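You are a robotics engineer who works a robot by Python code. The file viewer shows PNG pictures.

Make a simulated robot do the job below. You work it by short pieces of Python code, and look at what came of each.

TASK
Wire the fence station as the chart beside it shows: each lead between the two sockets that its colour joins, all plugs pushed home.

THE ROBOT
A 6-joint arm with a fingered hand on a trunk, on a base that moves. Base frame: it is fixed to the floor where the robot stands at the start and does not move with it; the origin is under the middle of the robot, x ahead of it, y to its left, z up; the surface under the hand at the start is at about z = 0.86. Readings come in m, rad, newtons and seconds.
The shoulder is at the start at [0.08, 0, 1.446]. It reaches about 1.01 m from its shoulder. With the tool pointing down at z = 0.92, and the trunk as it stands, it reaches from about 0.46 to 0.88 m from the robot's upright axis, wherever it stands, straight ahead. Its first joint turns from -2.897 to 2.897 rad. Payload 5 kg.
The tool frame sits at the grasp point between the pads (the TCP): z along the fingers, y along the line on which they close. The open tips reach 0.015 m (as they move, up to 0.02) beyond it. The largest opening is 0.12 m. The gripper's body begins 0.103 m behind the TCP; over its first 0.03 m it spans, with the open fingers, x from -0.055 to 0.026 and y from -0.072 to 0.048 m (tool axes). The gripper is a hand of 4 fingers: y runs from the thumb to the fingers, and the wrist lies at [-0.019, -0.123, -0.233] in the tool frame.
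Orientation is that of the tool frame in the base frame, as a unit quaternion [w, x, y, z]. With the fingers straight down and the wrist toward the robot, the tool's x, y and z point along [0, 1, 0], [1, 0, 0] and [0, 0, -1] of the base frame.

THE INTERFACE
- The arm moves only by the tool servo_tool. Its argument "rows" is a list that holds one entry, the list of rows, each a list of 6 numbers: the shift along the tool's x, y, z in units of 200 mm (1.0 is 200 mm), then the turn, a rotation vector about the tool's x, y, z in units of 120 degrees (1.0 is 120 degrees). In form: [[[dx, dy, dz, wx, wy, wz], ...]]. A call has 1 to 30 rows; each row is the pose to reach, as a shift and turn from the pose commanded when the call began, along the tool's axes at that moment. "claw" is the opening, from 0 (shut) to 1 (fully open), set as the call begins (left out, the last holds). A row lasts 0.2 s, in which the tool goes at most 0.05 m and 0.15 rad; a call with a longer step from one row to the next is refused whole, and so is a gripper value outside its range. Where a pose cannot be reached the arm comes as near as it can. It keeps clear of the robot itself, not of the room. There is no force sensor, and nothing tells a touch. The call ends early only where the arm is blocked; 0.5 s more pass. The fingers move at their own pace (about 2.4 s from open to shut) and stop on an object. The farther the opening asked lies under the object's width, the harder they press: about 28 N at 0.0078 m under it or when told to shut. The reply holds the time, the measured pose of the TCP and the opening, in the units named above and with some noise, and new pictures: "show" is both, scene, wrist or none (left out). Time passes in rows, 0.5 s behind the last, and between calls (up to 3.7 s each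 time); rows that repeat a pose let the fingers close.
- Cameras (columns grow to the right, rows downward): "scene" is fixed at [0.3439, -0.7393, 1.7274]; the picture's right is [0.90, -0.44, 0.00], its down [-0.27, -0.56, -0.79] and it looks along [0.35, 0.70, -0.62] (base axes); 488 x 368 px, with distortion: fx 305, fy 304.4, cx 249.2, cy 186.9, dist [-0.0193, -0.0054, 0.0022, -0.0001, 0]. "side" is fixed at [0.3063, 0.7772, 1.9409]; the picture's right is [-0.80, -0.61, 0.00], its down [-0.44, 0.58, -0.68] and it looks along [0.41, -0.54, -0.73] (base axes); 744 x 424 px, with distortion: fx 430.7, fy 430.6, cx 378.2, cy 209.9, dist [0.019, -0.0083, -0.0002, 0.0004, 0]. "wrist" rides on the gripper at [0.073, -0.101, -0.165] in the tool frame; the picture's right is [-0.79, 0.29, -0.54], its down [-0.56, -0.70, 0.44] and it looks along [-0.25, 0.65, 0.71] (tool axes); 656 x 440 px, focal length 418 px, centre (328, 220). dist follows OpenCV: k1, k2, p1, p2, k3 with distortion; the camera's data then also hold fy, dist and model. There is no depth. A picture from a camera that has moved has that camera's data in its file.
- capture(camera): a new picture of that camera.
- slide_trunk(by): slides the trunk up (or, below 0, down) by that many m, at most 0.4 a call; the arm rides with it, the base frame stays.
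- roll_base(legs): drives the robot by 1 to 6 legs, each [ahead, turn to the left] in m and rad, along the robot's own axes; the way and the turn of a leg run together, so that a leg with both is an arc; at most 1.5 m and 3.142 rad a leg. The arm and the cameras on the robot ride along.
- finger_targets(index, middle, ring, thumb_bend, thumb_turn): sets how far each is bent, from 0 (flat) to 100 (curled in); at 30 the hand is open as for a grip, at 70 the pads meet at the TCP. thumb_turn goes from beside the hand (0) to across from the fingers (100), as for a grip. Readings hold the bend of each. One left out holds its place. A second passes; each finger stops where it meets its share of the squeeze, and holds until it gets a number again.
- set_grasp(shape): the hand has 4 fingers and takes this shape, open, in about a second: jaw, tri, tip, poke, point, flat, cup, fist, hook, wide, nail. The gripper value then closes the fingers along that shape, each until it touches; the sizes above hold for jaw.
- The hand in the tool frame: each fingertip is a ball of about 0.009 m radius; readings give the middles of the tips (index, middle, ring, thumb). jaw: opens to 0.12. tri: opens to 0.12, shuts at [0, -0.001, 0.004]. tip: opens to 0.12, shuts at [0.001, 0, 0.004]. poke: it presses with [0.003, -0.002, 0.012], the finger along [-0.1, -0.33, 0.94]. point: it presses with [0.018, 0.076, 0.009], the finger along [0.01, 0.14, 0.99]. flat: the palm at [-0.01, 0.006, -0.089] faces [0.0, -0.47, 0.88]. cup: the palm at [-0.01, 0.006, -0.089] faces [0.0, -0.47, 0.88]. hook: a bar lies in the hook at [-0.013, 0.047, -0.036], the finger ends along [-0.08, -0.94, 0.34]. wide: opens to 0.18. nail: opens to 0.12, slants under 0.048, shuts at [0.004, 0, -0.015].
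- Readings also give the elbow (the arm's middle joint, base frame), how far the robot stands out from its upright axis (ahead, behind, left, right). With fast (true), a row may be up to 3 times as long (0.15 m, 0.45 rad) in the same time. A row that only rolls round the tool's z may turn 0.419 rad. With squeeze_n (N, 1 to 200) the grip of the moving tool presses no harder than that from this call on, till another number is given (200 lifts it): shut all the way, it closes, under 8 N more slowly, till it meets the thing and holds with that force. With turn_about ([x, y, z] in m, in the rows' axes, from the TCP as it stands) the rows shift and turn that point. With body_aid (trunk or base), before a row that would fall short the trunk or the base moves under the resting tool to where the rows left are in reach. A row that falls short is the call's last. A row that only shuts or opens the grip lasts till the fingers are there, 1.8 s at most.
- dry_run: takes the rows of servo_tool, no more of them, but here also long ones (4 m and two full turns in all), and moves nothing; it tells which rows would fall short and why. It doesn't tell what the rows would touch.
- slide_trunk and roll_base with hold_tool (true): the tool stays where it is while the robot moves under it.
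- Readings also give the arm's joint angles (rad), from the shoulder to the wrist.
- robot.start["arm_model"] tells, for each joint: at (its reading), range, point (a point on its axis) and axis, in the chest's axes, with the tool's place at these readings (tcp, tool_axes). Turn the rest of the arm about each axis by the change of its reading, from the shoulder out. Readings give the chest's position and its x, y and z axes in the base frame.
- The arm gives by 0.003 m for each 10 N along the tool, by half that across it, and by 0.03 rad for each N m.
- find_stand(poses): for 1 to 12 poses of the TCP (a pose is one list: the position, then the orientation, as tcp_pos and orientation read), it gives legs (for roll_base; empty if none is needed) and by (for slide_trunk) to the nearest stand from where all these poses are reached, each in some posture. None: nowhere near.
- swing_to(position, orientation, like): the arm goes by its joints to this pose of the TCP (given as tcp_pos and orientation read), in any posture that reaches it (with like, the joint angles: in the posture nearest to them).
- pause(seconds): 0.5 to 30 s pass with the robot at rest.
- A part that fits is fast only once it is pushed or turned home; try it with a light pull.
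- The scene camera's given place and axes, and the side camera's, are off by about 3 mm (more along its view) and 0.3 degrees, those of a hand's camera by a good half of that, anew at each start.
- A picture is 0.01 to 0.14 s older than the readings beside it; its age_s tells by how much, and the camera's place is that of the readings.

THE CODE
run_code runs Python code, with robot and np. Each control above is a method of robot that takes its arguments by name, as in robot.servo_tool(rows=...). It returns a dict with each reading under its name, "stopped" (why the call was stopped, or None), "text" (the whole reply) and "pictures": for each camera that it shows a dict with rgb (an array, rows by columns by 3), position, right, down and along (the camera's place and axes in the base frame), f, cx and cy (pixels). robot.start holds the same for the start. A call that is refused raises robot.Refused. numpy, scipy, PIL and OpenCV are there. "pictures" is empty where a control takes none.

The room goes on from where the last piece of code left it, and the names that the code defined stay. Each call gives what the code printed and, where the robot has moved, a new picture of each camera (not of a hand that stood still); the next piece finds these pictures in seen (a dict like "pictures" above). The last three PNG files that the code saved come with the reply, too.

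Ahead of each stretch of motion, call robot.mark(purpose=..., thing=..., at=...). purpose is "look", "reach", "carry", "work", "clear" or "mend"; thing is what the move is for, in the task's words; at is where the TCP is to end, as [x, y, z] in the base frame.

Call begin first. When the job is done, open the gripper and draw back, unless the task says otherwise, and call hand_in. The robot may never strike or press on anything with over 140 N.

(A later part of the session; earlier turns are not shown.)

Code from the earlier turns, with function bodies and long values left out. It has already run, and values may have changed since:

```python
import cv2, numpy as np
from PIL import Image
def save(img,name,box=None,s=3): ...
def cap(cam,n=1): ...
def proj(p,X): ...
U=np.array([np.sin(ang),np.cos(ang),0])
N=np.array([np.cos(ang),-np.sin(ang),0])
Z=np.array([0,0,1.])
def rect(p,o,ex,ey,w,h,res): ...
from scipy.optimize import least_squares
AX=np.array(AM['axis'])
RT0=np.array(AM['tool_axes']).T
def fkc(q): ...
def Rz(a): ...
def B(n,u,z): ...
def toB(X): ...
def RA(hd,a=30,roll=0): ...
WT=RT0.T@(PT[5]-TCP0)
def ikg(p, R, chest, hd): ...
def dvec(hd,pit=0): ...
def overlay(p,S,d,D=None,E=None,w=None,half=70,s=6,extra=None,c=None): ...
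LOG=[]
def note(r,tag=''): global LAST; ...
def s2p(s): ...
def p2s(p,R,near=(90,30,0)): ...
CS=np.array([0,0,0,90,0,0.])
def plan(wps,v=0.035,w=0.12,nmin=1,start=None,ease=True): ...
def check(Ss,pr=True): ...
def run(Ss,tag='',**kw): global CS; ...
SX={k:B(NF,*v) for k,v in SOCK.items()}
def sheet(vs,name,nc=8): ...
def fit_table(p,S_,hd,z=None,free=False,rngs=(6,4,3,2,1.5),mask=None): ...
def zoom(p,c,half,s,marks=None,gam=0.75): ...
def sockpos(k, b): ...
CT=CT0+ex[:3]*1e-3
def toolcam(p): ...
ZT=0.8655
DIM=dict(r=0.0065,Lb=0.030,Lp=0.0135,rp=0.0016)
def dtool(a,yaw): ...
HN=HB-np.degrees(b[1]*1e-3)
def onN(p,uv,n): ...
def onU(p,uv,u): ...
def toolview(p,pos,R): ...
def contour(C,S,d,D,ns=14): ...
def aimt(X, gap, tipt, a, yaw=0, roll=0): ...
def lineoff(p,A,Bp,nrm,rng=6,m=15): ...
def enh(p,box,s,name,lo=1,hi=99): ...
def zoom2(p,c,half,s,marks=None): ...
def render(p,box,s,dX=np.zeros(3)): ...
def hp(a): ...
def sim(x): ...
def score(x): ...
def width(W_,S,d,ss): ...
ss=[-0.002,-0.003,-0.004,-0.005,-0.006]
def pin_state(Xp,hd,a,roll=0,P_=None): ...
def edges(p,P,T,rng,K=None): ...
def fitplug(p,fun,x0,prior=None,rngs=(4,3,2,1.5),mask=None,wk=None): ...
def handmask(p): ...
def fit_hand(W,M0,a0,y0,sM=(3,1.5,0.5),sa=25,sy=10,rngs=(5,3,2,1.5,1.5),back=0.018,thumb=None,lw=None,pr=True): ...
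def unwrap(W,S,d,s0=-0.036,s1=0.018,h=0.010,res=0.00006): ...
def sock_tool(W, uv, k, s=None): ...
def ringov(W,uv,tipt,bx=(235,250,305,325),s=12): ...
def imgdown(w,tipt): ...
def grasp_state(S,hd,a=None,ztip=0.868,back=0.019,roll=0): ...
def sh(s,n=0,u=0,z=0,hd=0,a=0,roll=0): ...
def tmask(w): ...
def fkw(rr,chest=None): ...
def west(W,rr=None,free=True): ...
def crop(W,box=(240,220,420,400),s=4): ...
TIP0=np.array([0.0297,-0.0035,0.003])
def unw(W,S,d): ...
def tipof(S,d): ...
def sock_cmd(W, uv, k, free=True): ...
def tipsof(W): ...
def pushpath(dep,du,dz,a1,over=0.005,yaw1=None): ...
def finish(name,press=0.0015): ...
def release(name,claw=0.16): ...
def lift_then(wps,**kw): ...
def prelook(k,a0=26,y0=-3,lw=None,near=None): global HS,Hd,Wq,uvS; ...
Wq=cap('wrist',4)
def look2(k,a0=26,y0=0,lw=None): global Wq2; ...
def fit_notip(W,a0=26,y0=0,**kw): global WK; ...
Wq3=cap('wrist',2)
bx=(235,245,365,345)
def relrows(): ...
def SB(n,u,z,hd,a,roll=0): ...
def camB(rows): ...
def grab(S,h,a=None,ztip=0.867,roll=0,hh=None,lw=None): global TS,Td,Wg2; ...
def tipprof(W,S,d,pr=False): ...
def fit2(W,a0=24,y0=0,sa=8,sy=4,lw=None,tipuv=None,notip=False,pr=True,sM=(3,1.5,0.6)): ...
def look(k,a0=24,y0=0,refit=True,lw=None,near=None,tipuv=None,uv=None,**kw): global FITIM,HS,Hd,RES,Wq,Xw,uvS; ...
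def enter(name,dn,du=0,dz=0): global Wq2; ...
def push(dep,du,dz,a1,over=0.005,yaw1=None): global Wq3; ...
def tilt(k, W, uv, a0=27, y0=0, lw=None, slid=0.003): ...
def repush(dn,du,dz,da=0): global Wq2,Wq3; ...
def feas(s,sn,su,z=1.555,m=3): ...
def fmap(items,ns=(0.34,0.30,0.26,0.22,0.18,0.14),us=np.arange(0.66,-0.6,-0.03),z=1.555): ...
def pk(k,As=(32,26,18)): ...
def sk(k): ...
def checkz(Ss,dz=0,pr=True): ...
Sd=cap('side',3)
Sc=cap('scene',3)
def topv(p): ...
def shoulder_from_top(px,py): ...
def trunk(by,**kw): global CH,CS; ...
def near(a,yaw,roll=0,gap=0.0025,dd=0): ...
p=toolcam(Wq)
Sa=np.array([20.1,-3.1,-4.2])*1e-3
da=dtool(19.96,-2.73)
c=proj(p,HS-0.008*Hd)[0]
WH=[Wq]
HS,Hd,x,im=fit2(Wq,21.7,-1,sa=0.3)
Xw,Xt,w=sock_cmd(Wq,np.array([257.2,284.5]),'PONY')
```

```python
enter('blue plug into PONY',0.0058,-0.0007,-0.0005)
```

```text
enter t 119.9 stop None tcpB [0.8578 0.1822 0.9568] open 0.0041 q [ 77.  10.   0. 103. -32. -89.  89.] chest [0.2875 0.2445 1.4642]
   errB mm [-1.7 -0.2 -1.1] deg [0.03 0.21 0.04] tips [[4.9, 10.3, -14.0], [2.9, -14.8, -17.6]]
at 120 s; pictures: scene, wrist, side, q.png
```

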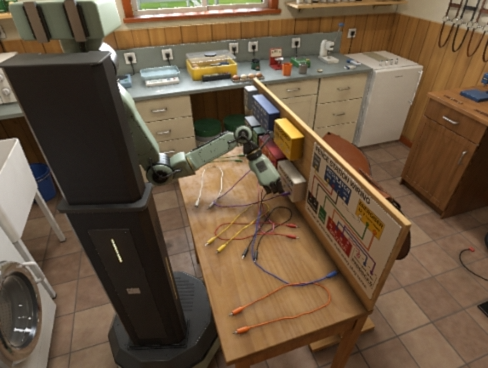

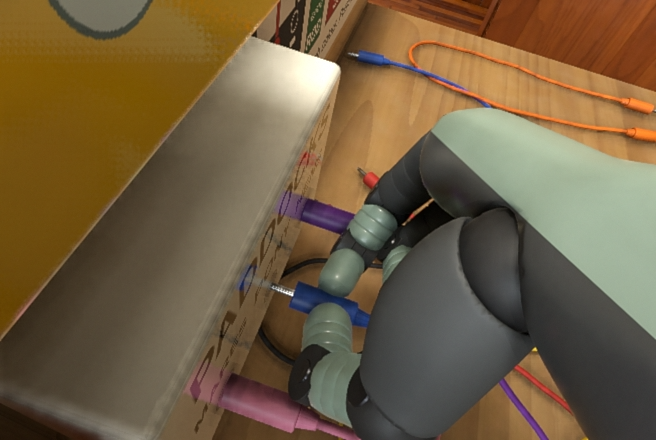

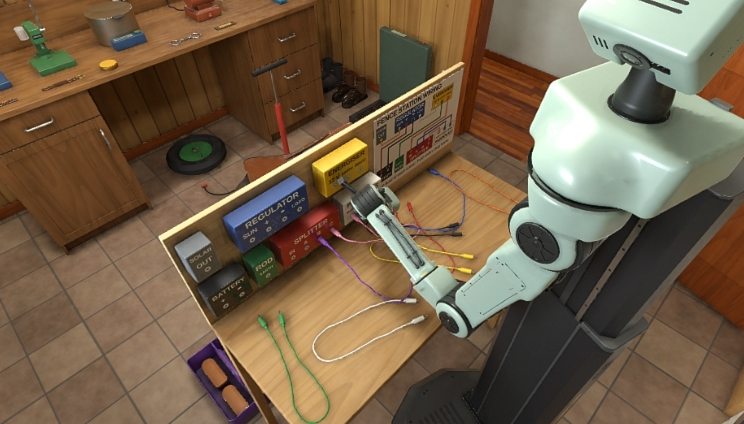

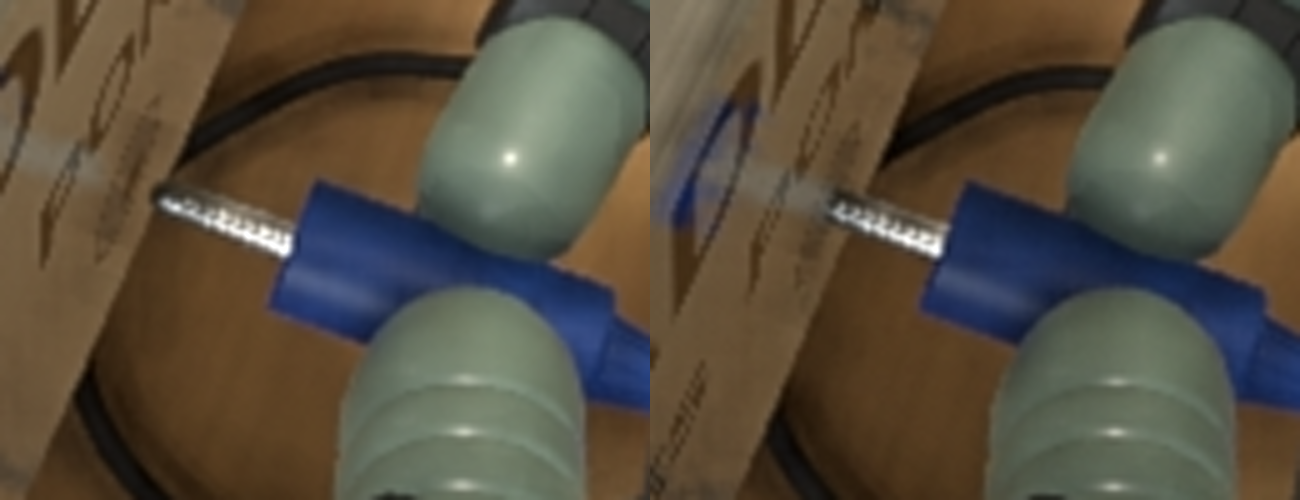

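```python
push(0.0025,0.0007,0.0015,27,over=0.0055)
```

```text
cam n max 0.869 at [0.8691 0.2703 1.1461]
push t 121.6 stop None tcpB [0.8685 0.183  0.9576] open 0.0033 q [ 77.  11.   0. 102. -32. -87.  92.] chest [0.2856 0.245  1.463 ]
   errB mm [-8.1  0.1 -2. ] deg [ 0.11  0.27 -0.24] tips [[4.9, 10.3, -14.0], [1.5, -13.8, -16.7]]
at 122 s; pictures: scene, wrist, side, q.png
```

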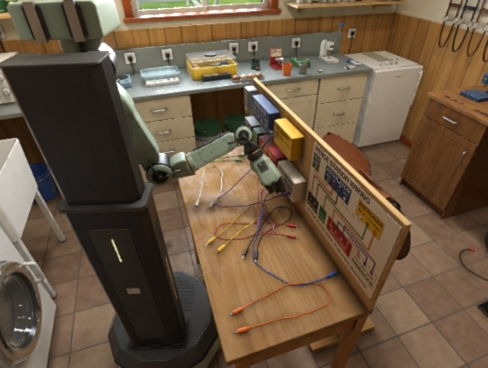

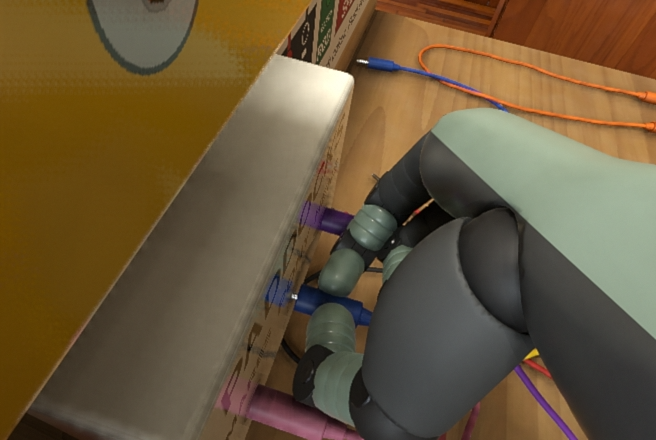

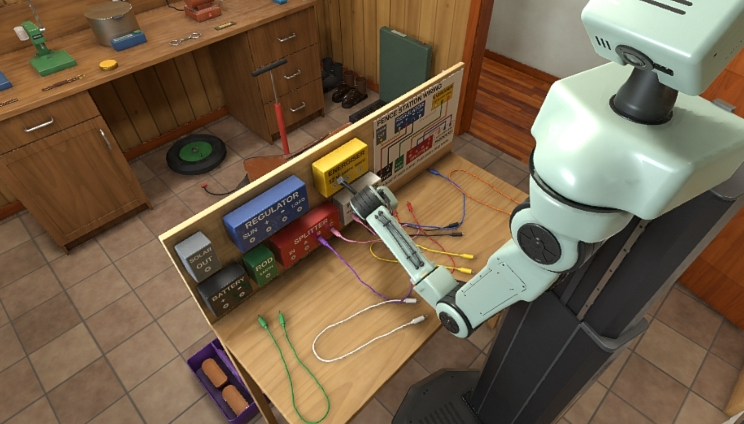

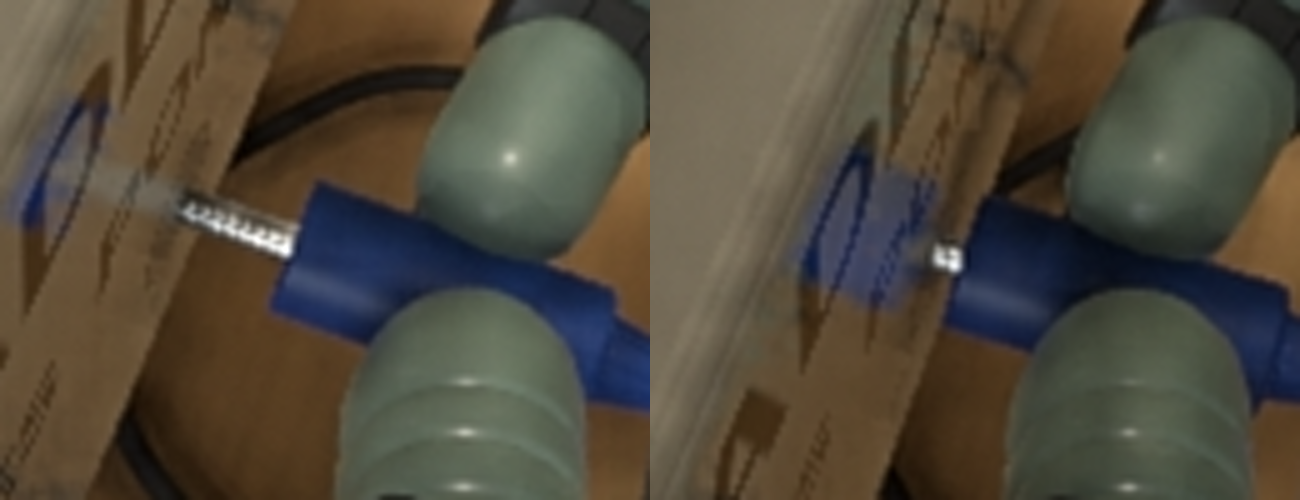

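```python
tilt('PONY',Wq3,(235+(931-650)/5-.5,245+254/5-.5))
```

```text
sock in tool [19.2 -2.8 -1.7] dist 197.3 vs map [ 1.3 -0.8  0.6] act-cmd [-6.  -0.7 -0.3]
x [26.19 -1.44  3.4   0.34  0.09] e 1.23 plug left 0.1 up 0.6 pinch behind shoulder 16.3 pinch-axis u,z [-0.3 -0.5]
at 122 s; pictures: t.png
```

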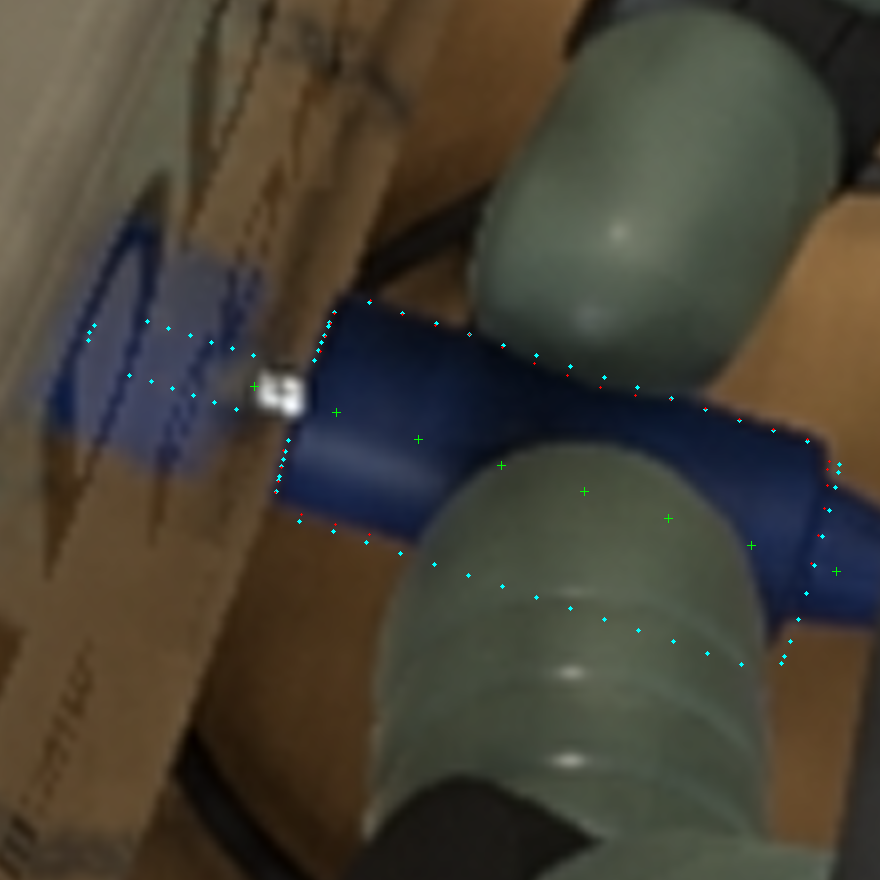

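```python
repush(0.004,0.0003,0.0008,0.5)
```

```text
cam n max 0.872 at [0.8717 0.2706 1.1468]
push t 122.7 stop None tcpB [0.8716 0.1824 0.9598] open 0.0035 q [ 77.  11.   0. 101. -33. -86.  93.] chest [0.2841 0.2446 1.4636]
   errB mm [-9.1 -0.8 -0.6] deg [-0.05  0.41 -0.39] tips [[4.9, 10.3, -14.0], [1.5, -13.8, -16.7]]
at 123 s; pictures: scene, wrist, side, q.png
```

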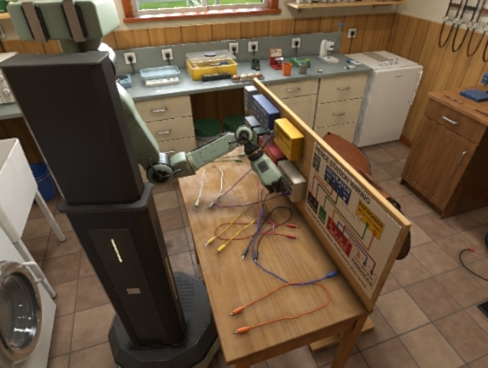

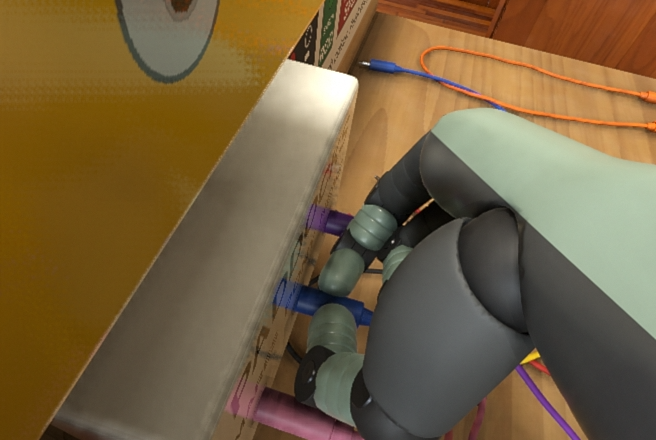

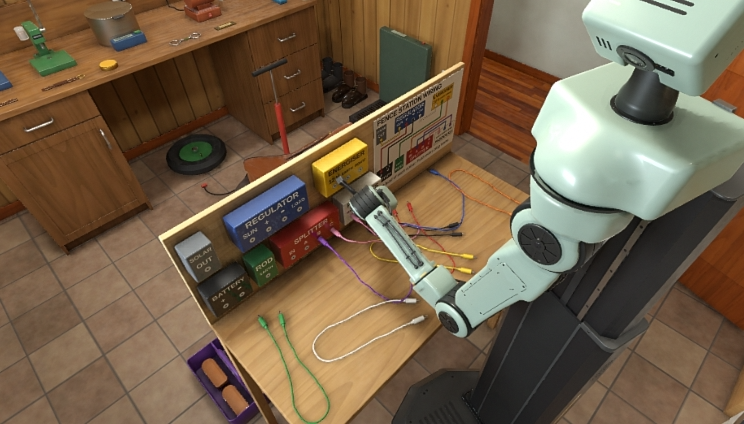

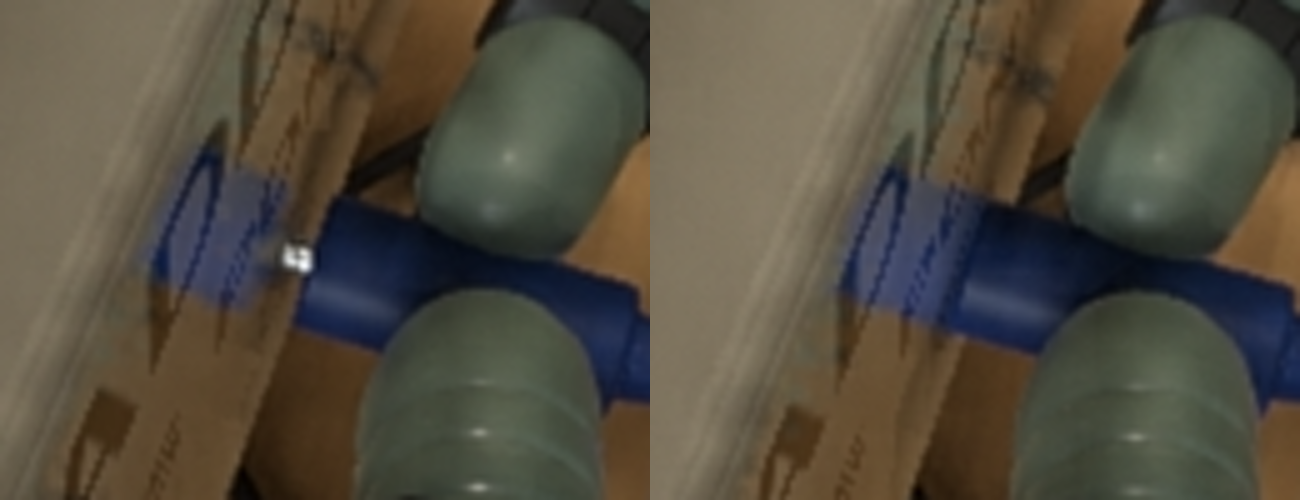

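```python
Wp=finish('blue',press=0);Wp=cap('wrist',3)
w=west(Wp);S2,hd2,im=fit_table(w,np.array([0.870,-0.301,ZT])+0.015*dvec(3),0)
sheet([crop(Wq3,bx,5),crop(Wp,bx,5),im],'q.png')
def tops(name='a.png'):
    global Sd,Sc
    Sd=cap('side',3);Sc=cap('scene',3)
    Image.fromarray(np.vstack([topv(Sd),topv(Sc)])).save(name)
tops()
```

```text
pull t 124.0 stop None tcpB [0.8693 0.1822 0.9596] open 0.0043 q [ 77.  10.   0. 103. -33. -86.  92.] chest [0.2887 0.2446 1.4642]
   errB mm [ 1.2 -1.1 -0.8] deg [ 0.02  0.18 -0.14] tips [[6.5, 10.2, -13.6], [2.9, -14.4, -15.6]]
plug S [ 0.8804 -0.3049  0.8655] hd 0.5 [ 6.39 29.93 13.5 ] e 0.80
at 124 s; pictures: scene, wrist, side, q.png, a.png
```

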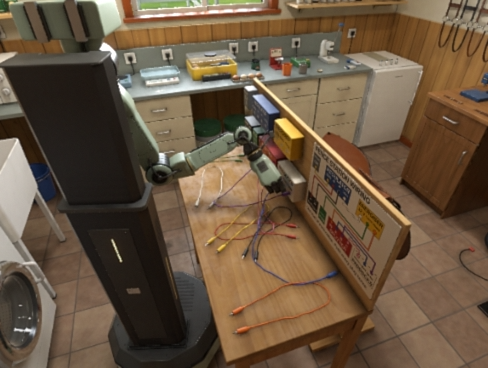

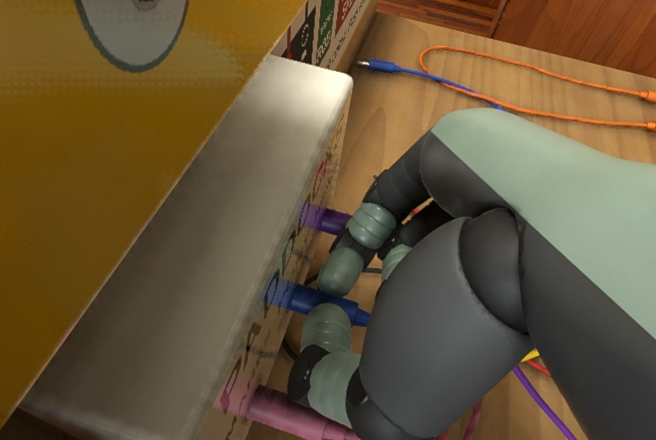

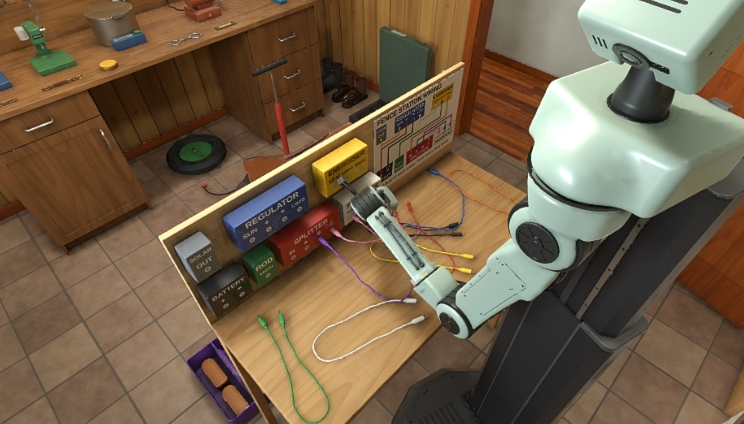

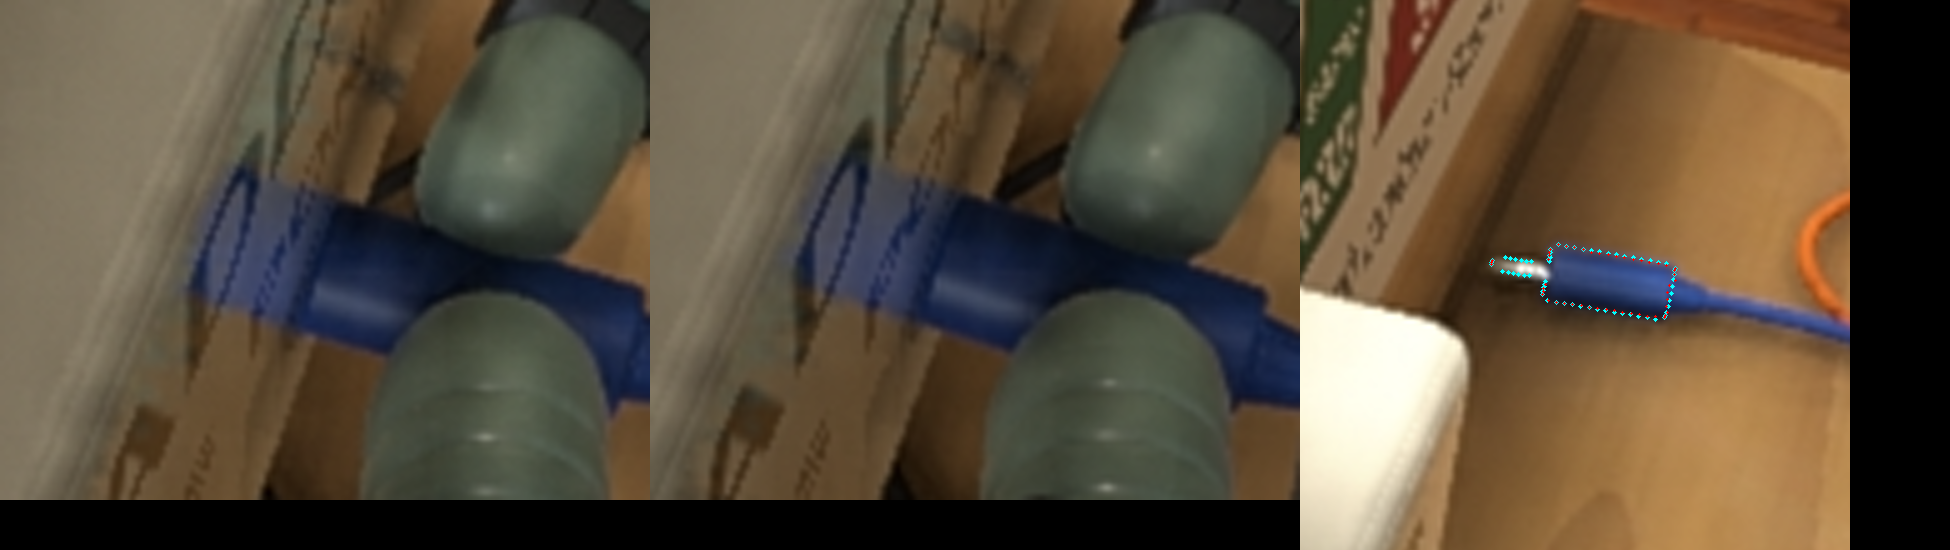

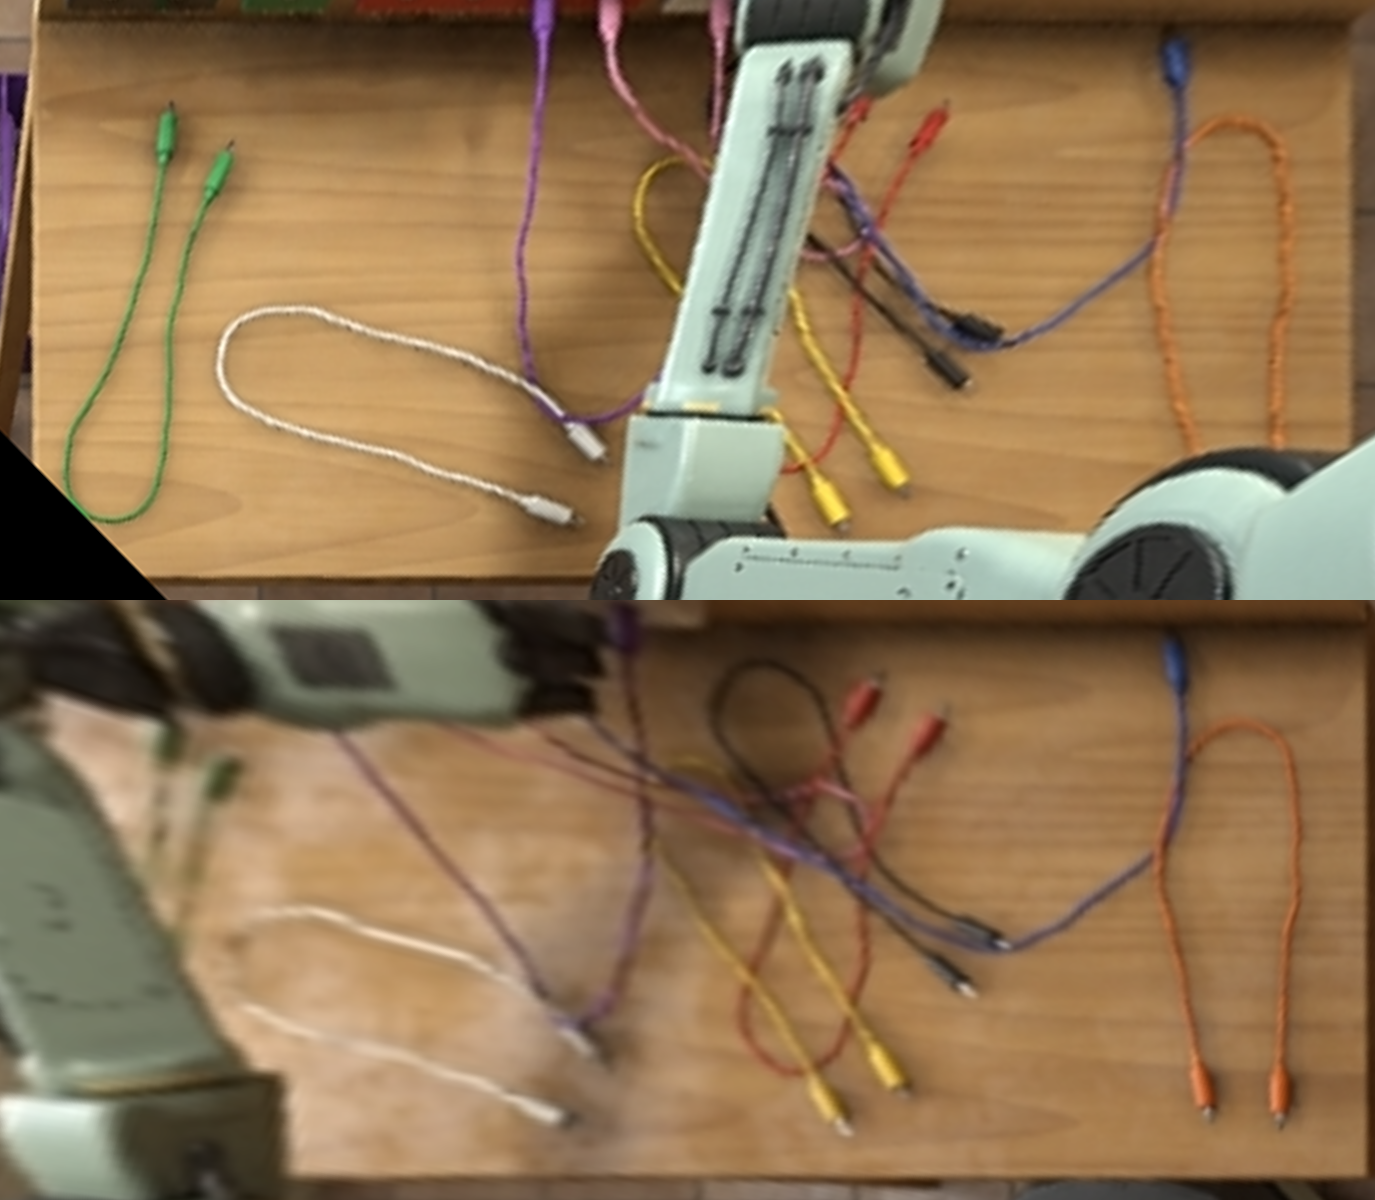

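```python
so=np.array([r['stands out'] for t,r in LOG if 'stands out' in r]);print(so.min(0),robot.start['stands out'])
def arc(P,d,t):
    x,y,th=P
    c=d if abs(t)<1e-6 else 2*d/t*np.sin(t/2)
    return np.array([x+c*np.cos(th+t/2),y+c*np.sin(th+t/2),th+t])
def pinfo(P):
    b=toB([P[0],P[1],0]);s=toB([P[0]+0.08*np.cos(P[2]),P[1]+0.08*np.sin(P[2]),0]);return 'base n%.3f u%.3f sh n%.3f u%.3f hdrel %.0f'%(b[0],b[1],s[0],s[1],np.degrees(P[2])-HN)
def qat(s,P,z=1.555):
    q=ikg(*s2p(s),np.array([P[0],P[1],z]),P[2]);return None if q is None else np.degrees(q).round()
P0=np.array(LAST['robot x, y, heading']);print(pinfo(P0))
# orange1 from the scene camera
def top2B(px,py): return B(0.95-py*0.0008,0.75-px*0.0008,ZT)
print(toB(top2B(1203,485)),toB(top2B(1281,487)))
Image.fromarray(np.hstack([rect(Sc,B(0.7,0.7,z_),-U,-N,1.2,0.9,0.0015) for z_ in(0.0,0.2)])).save('b.png')
save(Wp['rgb'],'t.png',(340,20,656,150),5)
```

```text
[0.296 0.296 0.338 0.338] [0.804, 0.296, 0.338, 0.338]
base n0.286 u0.244 sh n0.309 u0.321 hdrel 74
[ 0.562  -0.2124  0.8655] [ 0.5604 -0.2748  0.8655]
at 124 s; pictures: b.png, t.png
```

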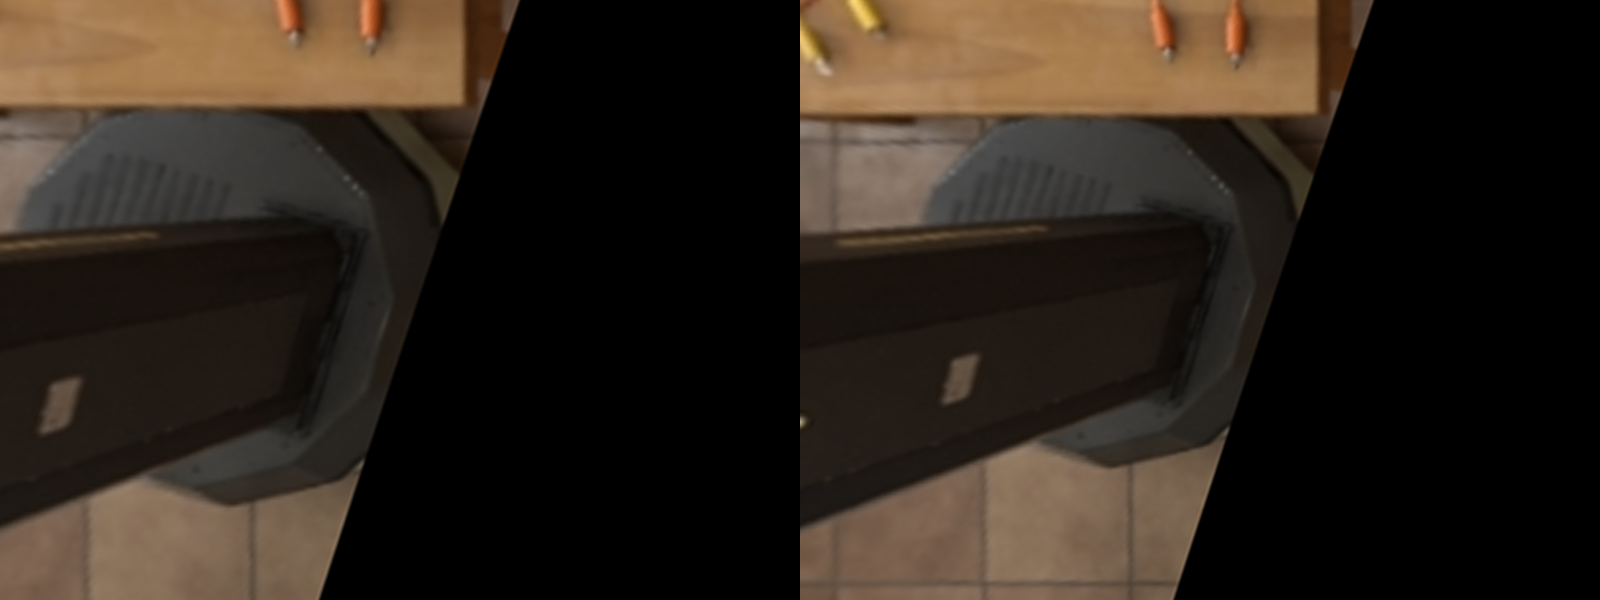

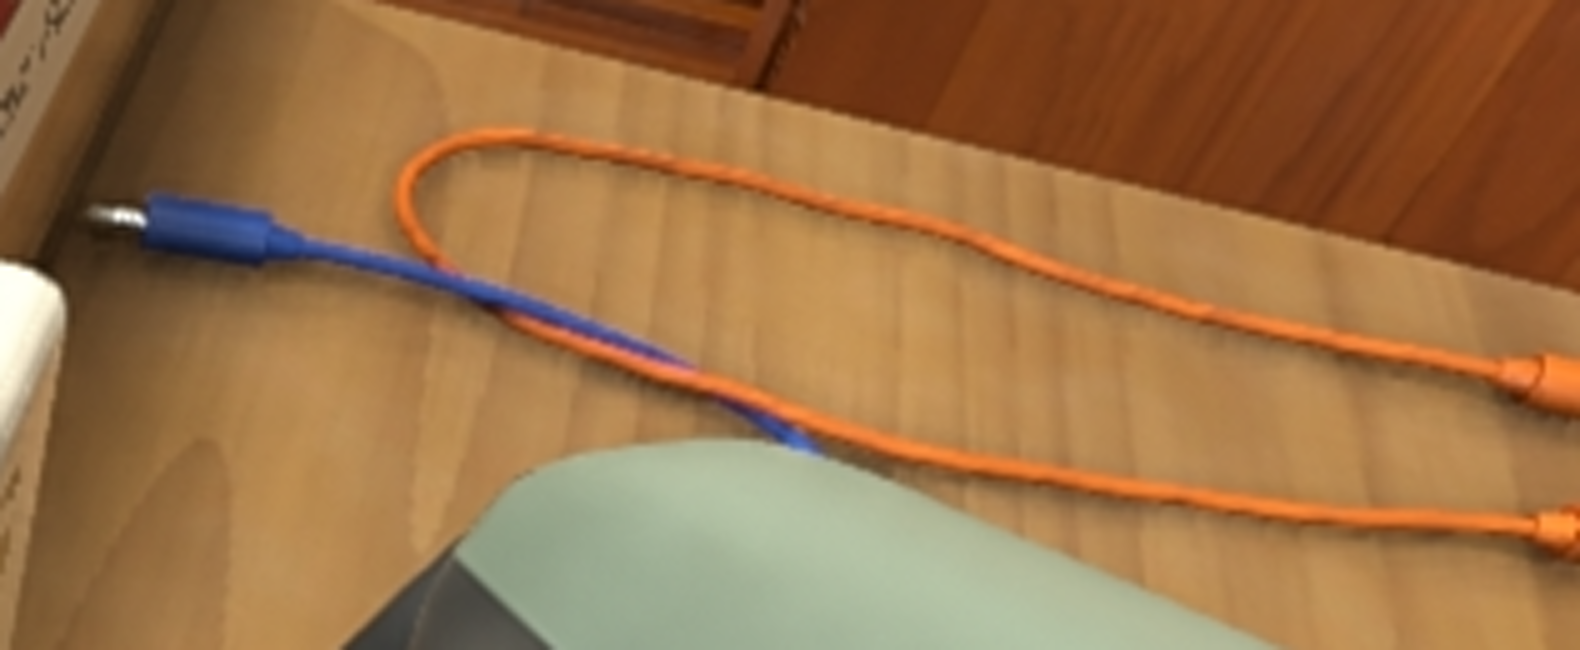

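```python
LEGS=[np.array([0.507,-0.287]),np.array([0.507,0.678])]
def legclear(P):
    b=toB([P[0],P[1],0])[:2];return min(np.linalg.norm(b-l) for l in LEGS)
def qm(s,P,z=1.555):
    q=ikg(*s2p(s),np.array([P[0],P[1],z]),P[2])
    if q is None: return -99,None
    q=np.degrees(q);return min(115-abs(q[5]),172-abs(q[6]),q[3]-18,(122-abs(q[0])),164-abs(q[4]),q[1]+66),q
So1=top2B(1207,500);ho1=HN+190
go1=lambda a:grasp_state(So1,ho1,a=a,ztip=0.867)
for a in(32,28,24):
    res=[]
    for d in np.arange(-0.6,-0.1,0.01):
        for t in np.radians(np.arange(-70,40,3)):
            P=arc(P0,d,t)
            if legclear(P)<0.375 or toB([P[0],P[1],0])[0]>0.30: continue
            m=min(qm(go1(a),P)[0],qm(sh(go1(a),z=0.018),P)[0])
            if m>0: res.append((m,d,t))
    res.sort(reverse=True);print('a',a,len(res))
    for m,d,t in res[:3]+sorted([x for x in res if x[0]>1.5],key=lambda x:-x[1])[:3]:
        P=arc(P0,d,t);print('  m%.1f d%.2f t%.0f'%(m,d,np.degrees(t)),pinfo(P),'leg %.3f'%legclear(P),qat(go1(a),P),qat(sh(go1(a),z=0.018),P))
```

```text
a 32 0
a 28 0
a 24 7
  m10.6 d-0.58 t2 base n0.131 u-0.315 sh n0.151 u-0.237 hdrel 76 leg 0.377 [  83.   35.    0.   29.   29.  -97. -105.] [  83.   31.    0.   38.   29. -102. -102.]
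  m9.5 d-0.59 t2 base n0.129 u-0.324 sh n0.149 u-0.247 hdrel 76 leg 0.380 [  82.   35.    0.   27.   29.  -96. -104.] [  82.   32.    0.   38.   30. -101. -101.]
  m8.1 d-0.60 t2 base n0.126 u-0.334 sh n0.146 u-0.256 hdrel 76 leg 0.384 [  81.   36.    0.   26.   30.  -95. -104.] [  81.   32.    0.   37.   30. -101. -100.]
  m5.7 d-0.53 t-1 base n0.131 u-0.263 sh n0.155 u-0.186 hdrel 73 leg 0.376 [  86.   37.    0.   24.   25.  -97. -110.] [  86.   33.    0.   36.   26. -103. -107.]
  m4.8 d-0.54 t-1 base n0.128 u-0.272 sh n0.153 u-0.196 hdrel 73 leg 0.379 [  85.   38.    0.   23.   26.  -96. -109.] [  85.   33.    0.   35.   27. -103. -106.]
  m3.6 d-0.55 t-1 base n0.126 u-0.282 sh n0.150 u-0.205 hdrel 73 leg 0.382 [  84.   38.    0.   22.   27.  -95. -109.] [  84.   34.    0.   35.   27. -102. -105.]
at 124 s; pictures: none, as the robot has not moved
```

```python
def plugtop(px1,py1,px0,py0):
    a=top2B(px1,py1);b=top2B(px0,py0);d=a-b;h=np.degrees(np.arctan2(d[1],d[0]));c=(a+b)/2
    return c+0.015*dvec(h),(h-HN+60)%360-60+HN
PK={'or1':plugtop(1207,502,1199,465),'or2*':(B(0.655,-0.175,ZT),HN+245),'bk1':plugtop(966,385,935,358),'bk2':plugtop(997,339,962,323),
 'ye1':plugtop(837,517,820,482),'ye2':plugtop(900,487,879,455),'wh1':plugtop(600,455,572,428),'wh2':plugtop(570,517,532,502),
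 'rd1':plugtop(877,80,858,112),'rd2':plugtop(942,112,920,145),'gr1':plugtop(169,112,164,152),'gr2':plugtop(229,152,212,188),'bl2':(S2,hd2)}
for k,(S_,h) in PK.items(): print(k,toB(S_).round(3),round(h-HN))
def amax(k,P,dh=0,zs=(1.555,1.52,1.48,1.44,1.40)):
    S_,h=PK[k]
    for a in range(32,-1,-4):
        for z in zs:
            g=grasp_state(S_,h+dh,a=a,ztip=0.867)
            if min(qm(g,P,z)[0],qm(sh(g,z=0.018),P,z)[0])>2: return '%2d/%-2d'%(a,round((1.555-z)*100))
    return '  -  '
def smax(k,P,zs=(1.555,1.52,1.48,1.44,1.40,1.35)):
    for z in zs:
        if min(qm(aimt(SX[k],g_,TIP0,a,0),P,z)[0] for g_,a in[(-0.02,27),(0.01,21),(0.04,24)])>2: return '  /%-2d'%round((1.555-z)*100)
    return '  -  '
def table(Ps,ks=None,sk_=('IN','A','FENCE','ROD','EARTH','B-','R-','B+','12V','LOAD','SUN','SOLAR')):
    for i,P in enumerate(Ps): print(i,pinfo(P),'leg %.3f'%legclear(P))
    for k in ks or PK: print('%-6s'%k,' '.join(amax(k,P) for P in Ps))
    for k in sk_: print('%-6s'%k,' '.join(smax(k,P) for P in Ps))
def PB(n,u,h): X=B(n,u,0);return np.array([X[0],X[1],np.radians(h+HN)])
table([arc(P0,s,0) for s in(0.2,0.15,0.1,0.05,0,-0.05,-0.1,-0.15,-0.2,-0.25,-0.3,-0.35)]+[PB(0.278,0.06,34),PB(0.28,0.02,45),PB(0.32,0.06,50)])
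```

```text
or1 [ 0.549 -0.216  0.866] 192
or2* [ 0.655 -0.175  0.866] 245
bk1 [ 0.643 -0.022  0.866] 229
bk2 [ 0.679 -0.047  0.866] 246
ye1 [0.537 0.081 0.866] 206
ye2 [0.561 0.03  0.866] 213
wh1 [0.586 0.27  0.866] 226
wh2 [0.537 0.295 0.866] 249
rd1 [0.886 0.048 0.866] -31
rd2 [ 0.86  -0.003  0.866] -34
gr1 [0.859 0.615 0.866] -7
gr2 [0.828 0.567 0.866] -25
bl2 [ 0.912 -0.19   0.866] 8
0 base n0.343 u0.436 sh n0.366 u0.513 hdrel 74 leg 0.292
1 base n0.329 u0.388 sh n0.352 u0.465 hdrel 74 leg 0.340
2 base n0.315 u0.340 sh n0.338 u0.417 hdrel 74 leg 0.389
3 base n0.301 u0.292 sh n0.323 u0.369 hdrel 74 leg 0.438
4 base n0.286 u0.244 sh n0.309 u0.321 hdrel 74 leg 0.487
5 base n0.272 u0.196 sh n0.295 u0.273 hdrel 74 leg 0.536
6 base n0.258 u0.148 sh n0.281 u0.225 hdrel 74 leg 0.502
7 base n0.244 u0.100 sh n0.267 u0.177 hdrel 74 leg 0.468
8 base n0.230 u0.052 sh n0.252 u0.129 hdrel 74 leg 0.438
9 base n0.215 u0.005 sh n0.238 u0.081 hdrel 74 leg 0.412
10 base n0.201 u-0.043 sh n0.224 u0.033 hdrel 74 leg 0.391
11 base n0.187 u-0.091 sh n0.210 u-0.015 hdrel 74 leg 0.375
12 base n0.278 u0.060 sh n0.344 u0.105 hdrel 34 leg 0.416
13 base n0.280 u0.020 sh n0.337 u0.076 hdrel 45 leg 0.382
14 base n0.320 u0.060 sh n0.372 u0.121 hdrel 50 leg 0.394
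or1      -     -     -     -     -     -     -     -     -    8/0  16/0  20/0  28/0    -     -  
or2*     -     -     -     -     -     -     -     -     -     -     -    8/3  32/0    -   32/0 
bk1      -     -     -     -     -     -   12/0  16/0  16/0  12/0  12/0  16/3    -     -     -  
bk2      -   24/16 16/12   -     -     -     -   16/3    -     -    8/3   4/3    -     -     -  
ye1      -     -   32/0    -     -     -     -     -     -    4/0  16/0  32/0    -     -     -  
ye2      -     -     -   24/0  32/0    -     -     -     -     -    4/0  28/0    -     -     -  
wh1      -     -     -     -     -     -     -    8/0  28/0  28/3  28/7  28/12 16/0  28/0  12/0 
wh2      -     -     -     -     -     -     -     -     -   24/0  24/3  20/7   4/0   8/0   0/0 
rd1    32/0  32/0  32/0  32/0  32/0  32/0  32/0  32/3  32/3  32/7  32/12 32/16 32/0  32/0  32/0 
rd2    32/3  32/0  32/0  32/0  32/0  32/0  32/0  32/0  32/3  32/3  32/7  32/12 32/0  32/0  32/0 
gr1    32/0  32/0  32/0  32/3  32/7  32/16   -     -     -     -     -     -     -     -     -  
gr2    32/0  32/0  32/3  32/7  32/12 28/16   -     -     -     -     -     -     -     -     -  
bl2      -     -     -   24/12 32/7  32/7  32/3  32/3  32/0  32/0  32/0  32/0  32/0  32/0  32/0 
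IN       /0    /0    /0    /0    /0    /0    /0    /0    /7    /20   -     -     /0    /3    /0 
A        /0    /0    /0    /0    /0    /0    /0    /0    /3    /12   -     -     /0    /0    /0 
FENCE    /0    /0    /0    /0    /0    /0    /0    /0    /0    /0    /0    /0    -     -     -  
ROD      /0    /0    /0    /0    /0    /0    /3    /12   -     -     -     -     -     -     /7 
EARTH    /0    /0    /0    /0    /0    /0    /0    /0    /0    /0    /0    /0    -     -     -  
B-       /0    /0    /0    /0    /0    /7    /16   -     -     -     -     -     -     -     -  
R-       /0    /0    /0    -     -     -     -     -     /0    /3    -     -     -     -     -  
B+       /0    /0    /0    /0    /3    /16   -     -     -     -     -     -     -     -     -  
12V      /0    /0    /0    /0    /0    /0    /0    /0    /0    /0    /0    /0    -     -     -  
LOAD     /0    /0    /0    /0    -     -     -     -     /0    /0    /7    -     -     -     -  
SUN      -     -     -     -     -     -     -     /0    -     -     -     -     -     -     -  
SOLAR    -     -     -     -     -     -     -     -     -     -     -     -     -     -     -
at 124 s; pictures: none, as the robot has not moved
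```

```python
res=[]
g1=lambda a,dh=0:grasp_state(PK['or1'][0],PK['or1'][1]+dh,a=a,ztip=0.867)
for n_ in np.arange(0.22,0.31,0.01):
  for u_ in np.arange(-0.02,0.12,0.01):
    for h_ in(25,35,45,55):
        P=PB(n_,u_,h_)
        if legclear(P)<0.385: continue
        m1=min(qm(g1(30),P)[0],qm(sh(g1(30),z=0.016),P)[0])
        if m1<0: continue
        m2=min(qm(aimt(SX['IN'],g_,TIP0,a,0),P,1.53)[0] for g_,a in[(-0.02,27),(0.01,21),(0.04,24)])
        m3=min(qm(aimt(SX['FENCE'],g_,TIP0,a,0),P)[0] for g_,a in[(-0.02,27),(0.01,24),(0.04,28)])
        res.append((round(m1,1),round(m2,1),round(m3,1),round(n_,2),round(u_,2),h_))
res=np.array(res);print(res[np.argsort(-np.minimum(res[:,0],res[:,1]/3))][:12])
```

```text
[[ 2.5   8.7   0.8   0.28  0.07 25.  ]
 [ 2.4   8.2   0.7   0.29  0.06 35.  ]
 [ 2.4   7.1   0.7   0.29  0.08 25.  ]
 [ 2.3  10.5   1.    0.27  0.06 25.  ]
 [ 2.3   8.1   0.7   0.3   0.05 45.  ]
 [ 2.8   6.7   0.6   0.3   0.07 35.  ]
 [ 2.2  10.    0.9   0.28  0.05 35.  ]
 [ 2.1   9.8   0.9   0.29  0.04 45.  ]
 [ 2.    7.2   1.1   0.28  0.03 45.  ]
 [ 2.1   5.6   1.2   0.27  0.04 35.  ]
 [ 1.2   6.    0.    0.3   0.08 25.  ]
 [ 0.9   7.6   0.1   0.29  0.07 25.  ]]
at 124 s; pictures: none, as the robot has not moved
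```

```python
HP=np.array([[x,y,z] for x in(-0.06,0.029) for y in(-0.075,0.06) for z in(-0.155,-0.07)]+[[0.004,0.025,-0.013],[0.004,-0.03,-0.016],[0.013,0,-0.015],[0.004,0,-0.004]])
def boxd(Xb):
    # distance of board-frame points to the boxes and the board
    d=[]
    for lo,hi in[((0.885,0.10,0.945),(1.0,0.715,1.04)),((0.885,0.155,1.105),(1.0,0.715,1.20)),((0.938,-0.345,0.8),(1.0,0.725,1.23))]:
        e=np.maximum(np.maximum(np.array(lo)-Xb,Xb-np.array(hi)),0);d.append(np.linalg.norm(e,axis=-1))
    return np.min(d,0)
MB=np.array([N,U,Z])
def clear(rows,P=None,z=None,pr=True):
    P=np.array(LAST['robot x, y, heading']) if P is None else P;z=LAST['chest position'][2] if z is None else z
    out=[]
    for s in rows:
        p,R=s2p(s);m,q=qm(s,P,z)
        hp_=(p+HP@R.T)@MB.T;c=MB@(p+R@CT);wr=MB@(p+R@WT)
        out.append([m,boxd(hp_).min()*1e3,boxd(c)*1e3,boxd(wr)*1e3,(hp_[:8,2].min()-0.859)*1e3,(c[2]-0.859)*1e3]+list(q if q is not None else [np.nan]*7))
    out=np.array(out)
    if pr: print('rows %d joint margin %.1f(row %d) hand %.0f cam %.0f wrist %.0f | over table hand %.0f cam %.0f'%(len(rows),out[:,0].min(),out[:,0].argmin(),*out[:,1:6].min(0)),'q',np.nanmin(out[:,6:],0).round(),np.nanmax(out[:,6:],0).round())
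    return out
def q2s(q,P,z,near):
    x,Rr,_,_=fkc(np.radians(q));A=Rz(P[2]);return p2s(np.array([P[0],P[1],z])+A@x,A@Rr,near)
def jpath(s0,s1,P,z,n=5):
    q0=qm(s0,P,z)[1];q1=qm(s1,P,z)[1];out=[];nr=s0[3:]
    for f in np.linspace(0,1,n+1)[1:-1]:
        out.append(q2s(q0+(q1-q0)*f,P,z,nr+np.array([(s1[3]-s0[3])/n,0,0])));nr=out[-1][3:]
    return out
def carry_state(s,Pa,Pb):
    # state s, fixed to a robot at Pa, as it is with the robot at Pb
    t=Pb[2]-Pa[2];p=Rz(t)@(s[:3]-np.r_[Pa[:2],0])+np.r_[Pb[:2],0];return np.r_[p,s[3]+np.degrees(t),s[4:]]
def drive(P,legs):
    for d,t in legs: P=arc(P,d,t)
    return P
PT3=PB(0.28,0.05,35)
o=least_squares(lambda x:drive(P0,[[x[0],x[1]],[x[2],0],[0,x[3]]])[:3]-PT3 if 0 else np.r_[drive(P0,[[x[0],x[1]],[x[2],0],[0,x[3]]])-PT3,x[0]+0.06],[-0.06,0.3,-0.13,-1])
legs=[[o.x[0],o.x[1]],[o.x[2],0.0],[0.0,o.x[3]]];print(legs)
ride=carry_state(sh(g1(26),z=0.10),PT3,P0);print(toB(ride[:3]),ride[3:],qm(ride,P0))
for a in(26,20,14): print(a,qm(sh(g1(a),z=0.10),PT3))
s0=sh(CS,n=-0.045,z=0.03+0.09)
jp=jpath(s0,ride,P0,1.555)
for s in jp: print(toB(s[:3]).round(3),s[3:].round())
rows=plan(jp+[ride],start=s0,v=0.045,w=0.14);clear(rows,P0,1.555);
```

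```text
[[np.float64(-0.06), np.float64(0.3011950053452925)], [np.float64(-0.13504078090887167), 0.0], [0.0, np.float64(-0.9761437557696396)]]
[0.6704 0.2181 0.9519] [223.5068  26.       0.    ] (np.float64(-18.003568169936983), array([  82.833 ,   23.89  ,    0.    ,   64.9808,   -0.3938, -133.0036, -141.5369]))
26 (np.float64(-18.003568169936983), array([  82.833 ,   23.89  ,    0.    ,   64.9808,   -0.3938, -133.0036, -141.5369]))
20 (np.float64(-18.08241806550535), array([  84.7174,   22.0464,    0.    ,   69.7553,    3.1464, -133.0824, -144.0672]))
14 (np.float64(-17.910973803857388), array([  86.7742,   20.4112,    0.    ,   73.7759,    6.9271, -132.911 , -146.5191]))
[0.772 0.209 1.007] [25. -7. 10.]
[0.715 0.215 0.978] [ 60. -23.  36.]
[0.681 0.206 0.973] [124.   5.  56.]
[0.672 0.2   0.965] [190.  38.  35.]
rows 34 joint margin -18.0(row 33) hand 13 cam 71 wrist 44 | over table hand 97 cam 273 q [  78.    6.    0.   65.  -30. -133. -142.] [ 84.  24.   0. 114.   0. -92.  84.]
at 124 s; pictures: none, as the robot has not moved
```

```python
def RAv(D):
    hd,a,ro=np.radians(D[:,3]),np.radians(D[:,4]),np.radians(D[:,5])
    d=np.c_[np.cos(hd),np.sin(hd),0*hd];l=np.c_[-np.sin(hd),np.cos(hd),0*hd]
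    up=Z*np.cos(ro)[:,None]-l*np.sin(ro)[:,None]
    x=d*np.cos(a)[:,None]+up*np.sin(a)[:,None];z=d*np.sin(a)[:,None]-up*np.cos(a)[:,None]
    return np.stack([x,np.cross(z,x),z],2)
A7=RT0.T@AX[6]
def ikv(D,P,zc):
    D=np.atleast_2d(D);R=RAv(D);sp=np.array([P[0]+0.0799*np.cos(P[2]),P[1]+0.0799*np.sin(P[2]),zc])
    w=D[:,:3]+R@WT-sp;az=np.arctan2(w[:,1],w[:,0]);h=np.hypot(w[:,0],w[:,1]);d=np.linalg.norm(w,axis=1)
    l1,l2=0.40893,0.34203;e=np.arccos(np.clip((d*d-l1*l1-l2*l2)/(2*l1*l2),-1,0.9999))
    al=np.arctan2(h,-w[:,2])-np.arctan2(l2*np.sin(e),l1+l2*np.cos(e));th=al+e+np.radians(6.5)
    f=np.c_[np.sin(th)*np.cos(az),np.sin(th)*np.sin(az),-np.cos(th)];a7=R@A7
    q6=np.arccos(np.clip((f*a7).sum(1),-1,1));bb=-np.cross(f,a7);bb/=np.linalg.norm(bb,axis=1)[:,None]
    b=np.c_[np.sin(az),-np.cos(az),0*az];q5=np.arctan2((np.cross(b,bb)*f).sum(1),(b*bb).sum(1))
    x=R[:,:,0];q7=np.arctan2((np.cross(-bb,x)*a7).sum(1),(-bb*x).sum(1))
    j1=(P[2]-az+np.pi)%(2*np.pi)-np.pi+np.arctan2(AX[4][1],AX[4][0])
    el=sp+l1*np.c_[np.sin(al)*np.cos(az),np.sin(al)*np.sin(az),-np.cos(al)]
    return np.degrees(np.c_[j1,q5,-q6,q7]),d,R,el
for s in[CS,g1(26),jp[1]]: print(ikv(s,PT3,1.555)[0].round(1),qm(s,PT3)[1],np.abs(RAv(s[None])[0]-RA(*s[3:])).max())
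```

```text
[[ 13.5 -41.3 -91.6 124.4]] [  8.3434   9.4204   0.      88.2063 -41.2588 -91.6768 124.3623] 1.3877787807814457e-17
[[  88.    -0.3 -109.8 -141.4]] [  82.833    31.4602    0.       34.2764   -0.3075 -109.8699 -141.3725] 0.0
[[  17.4  -17.2 -117.    24.5]] [  12.2466   12.2872    0.       95.1438  -17.246  -117.0812   24.4578] 1.1102230246251565e-16
at 124 s; pictures: none, as the robot has not moved
```

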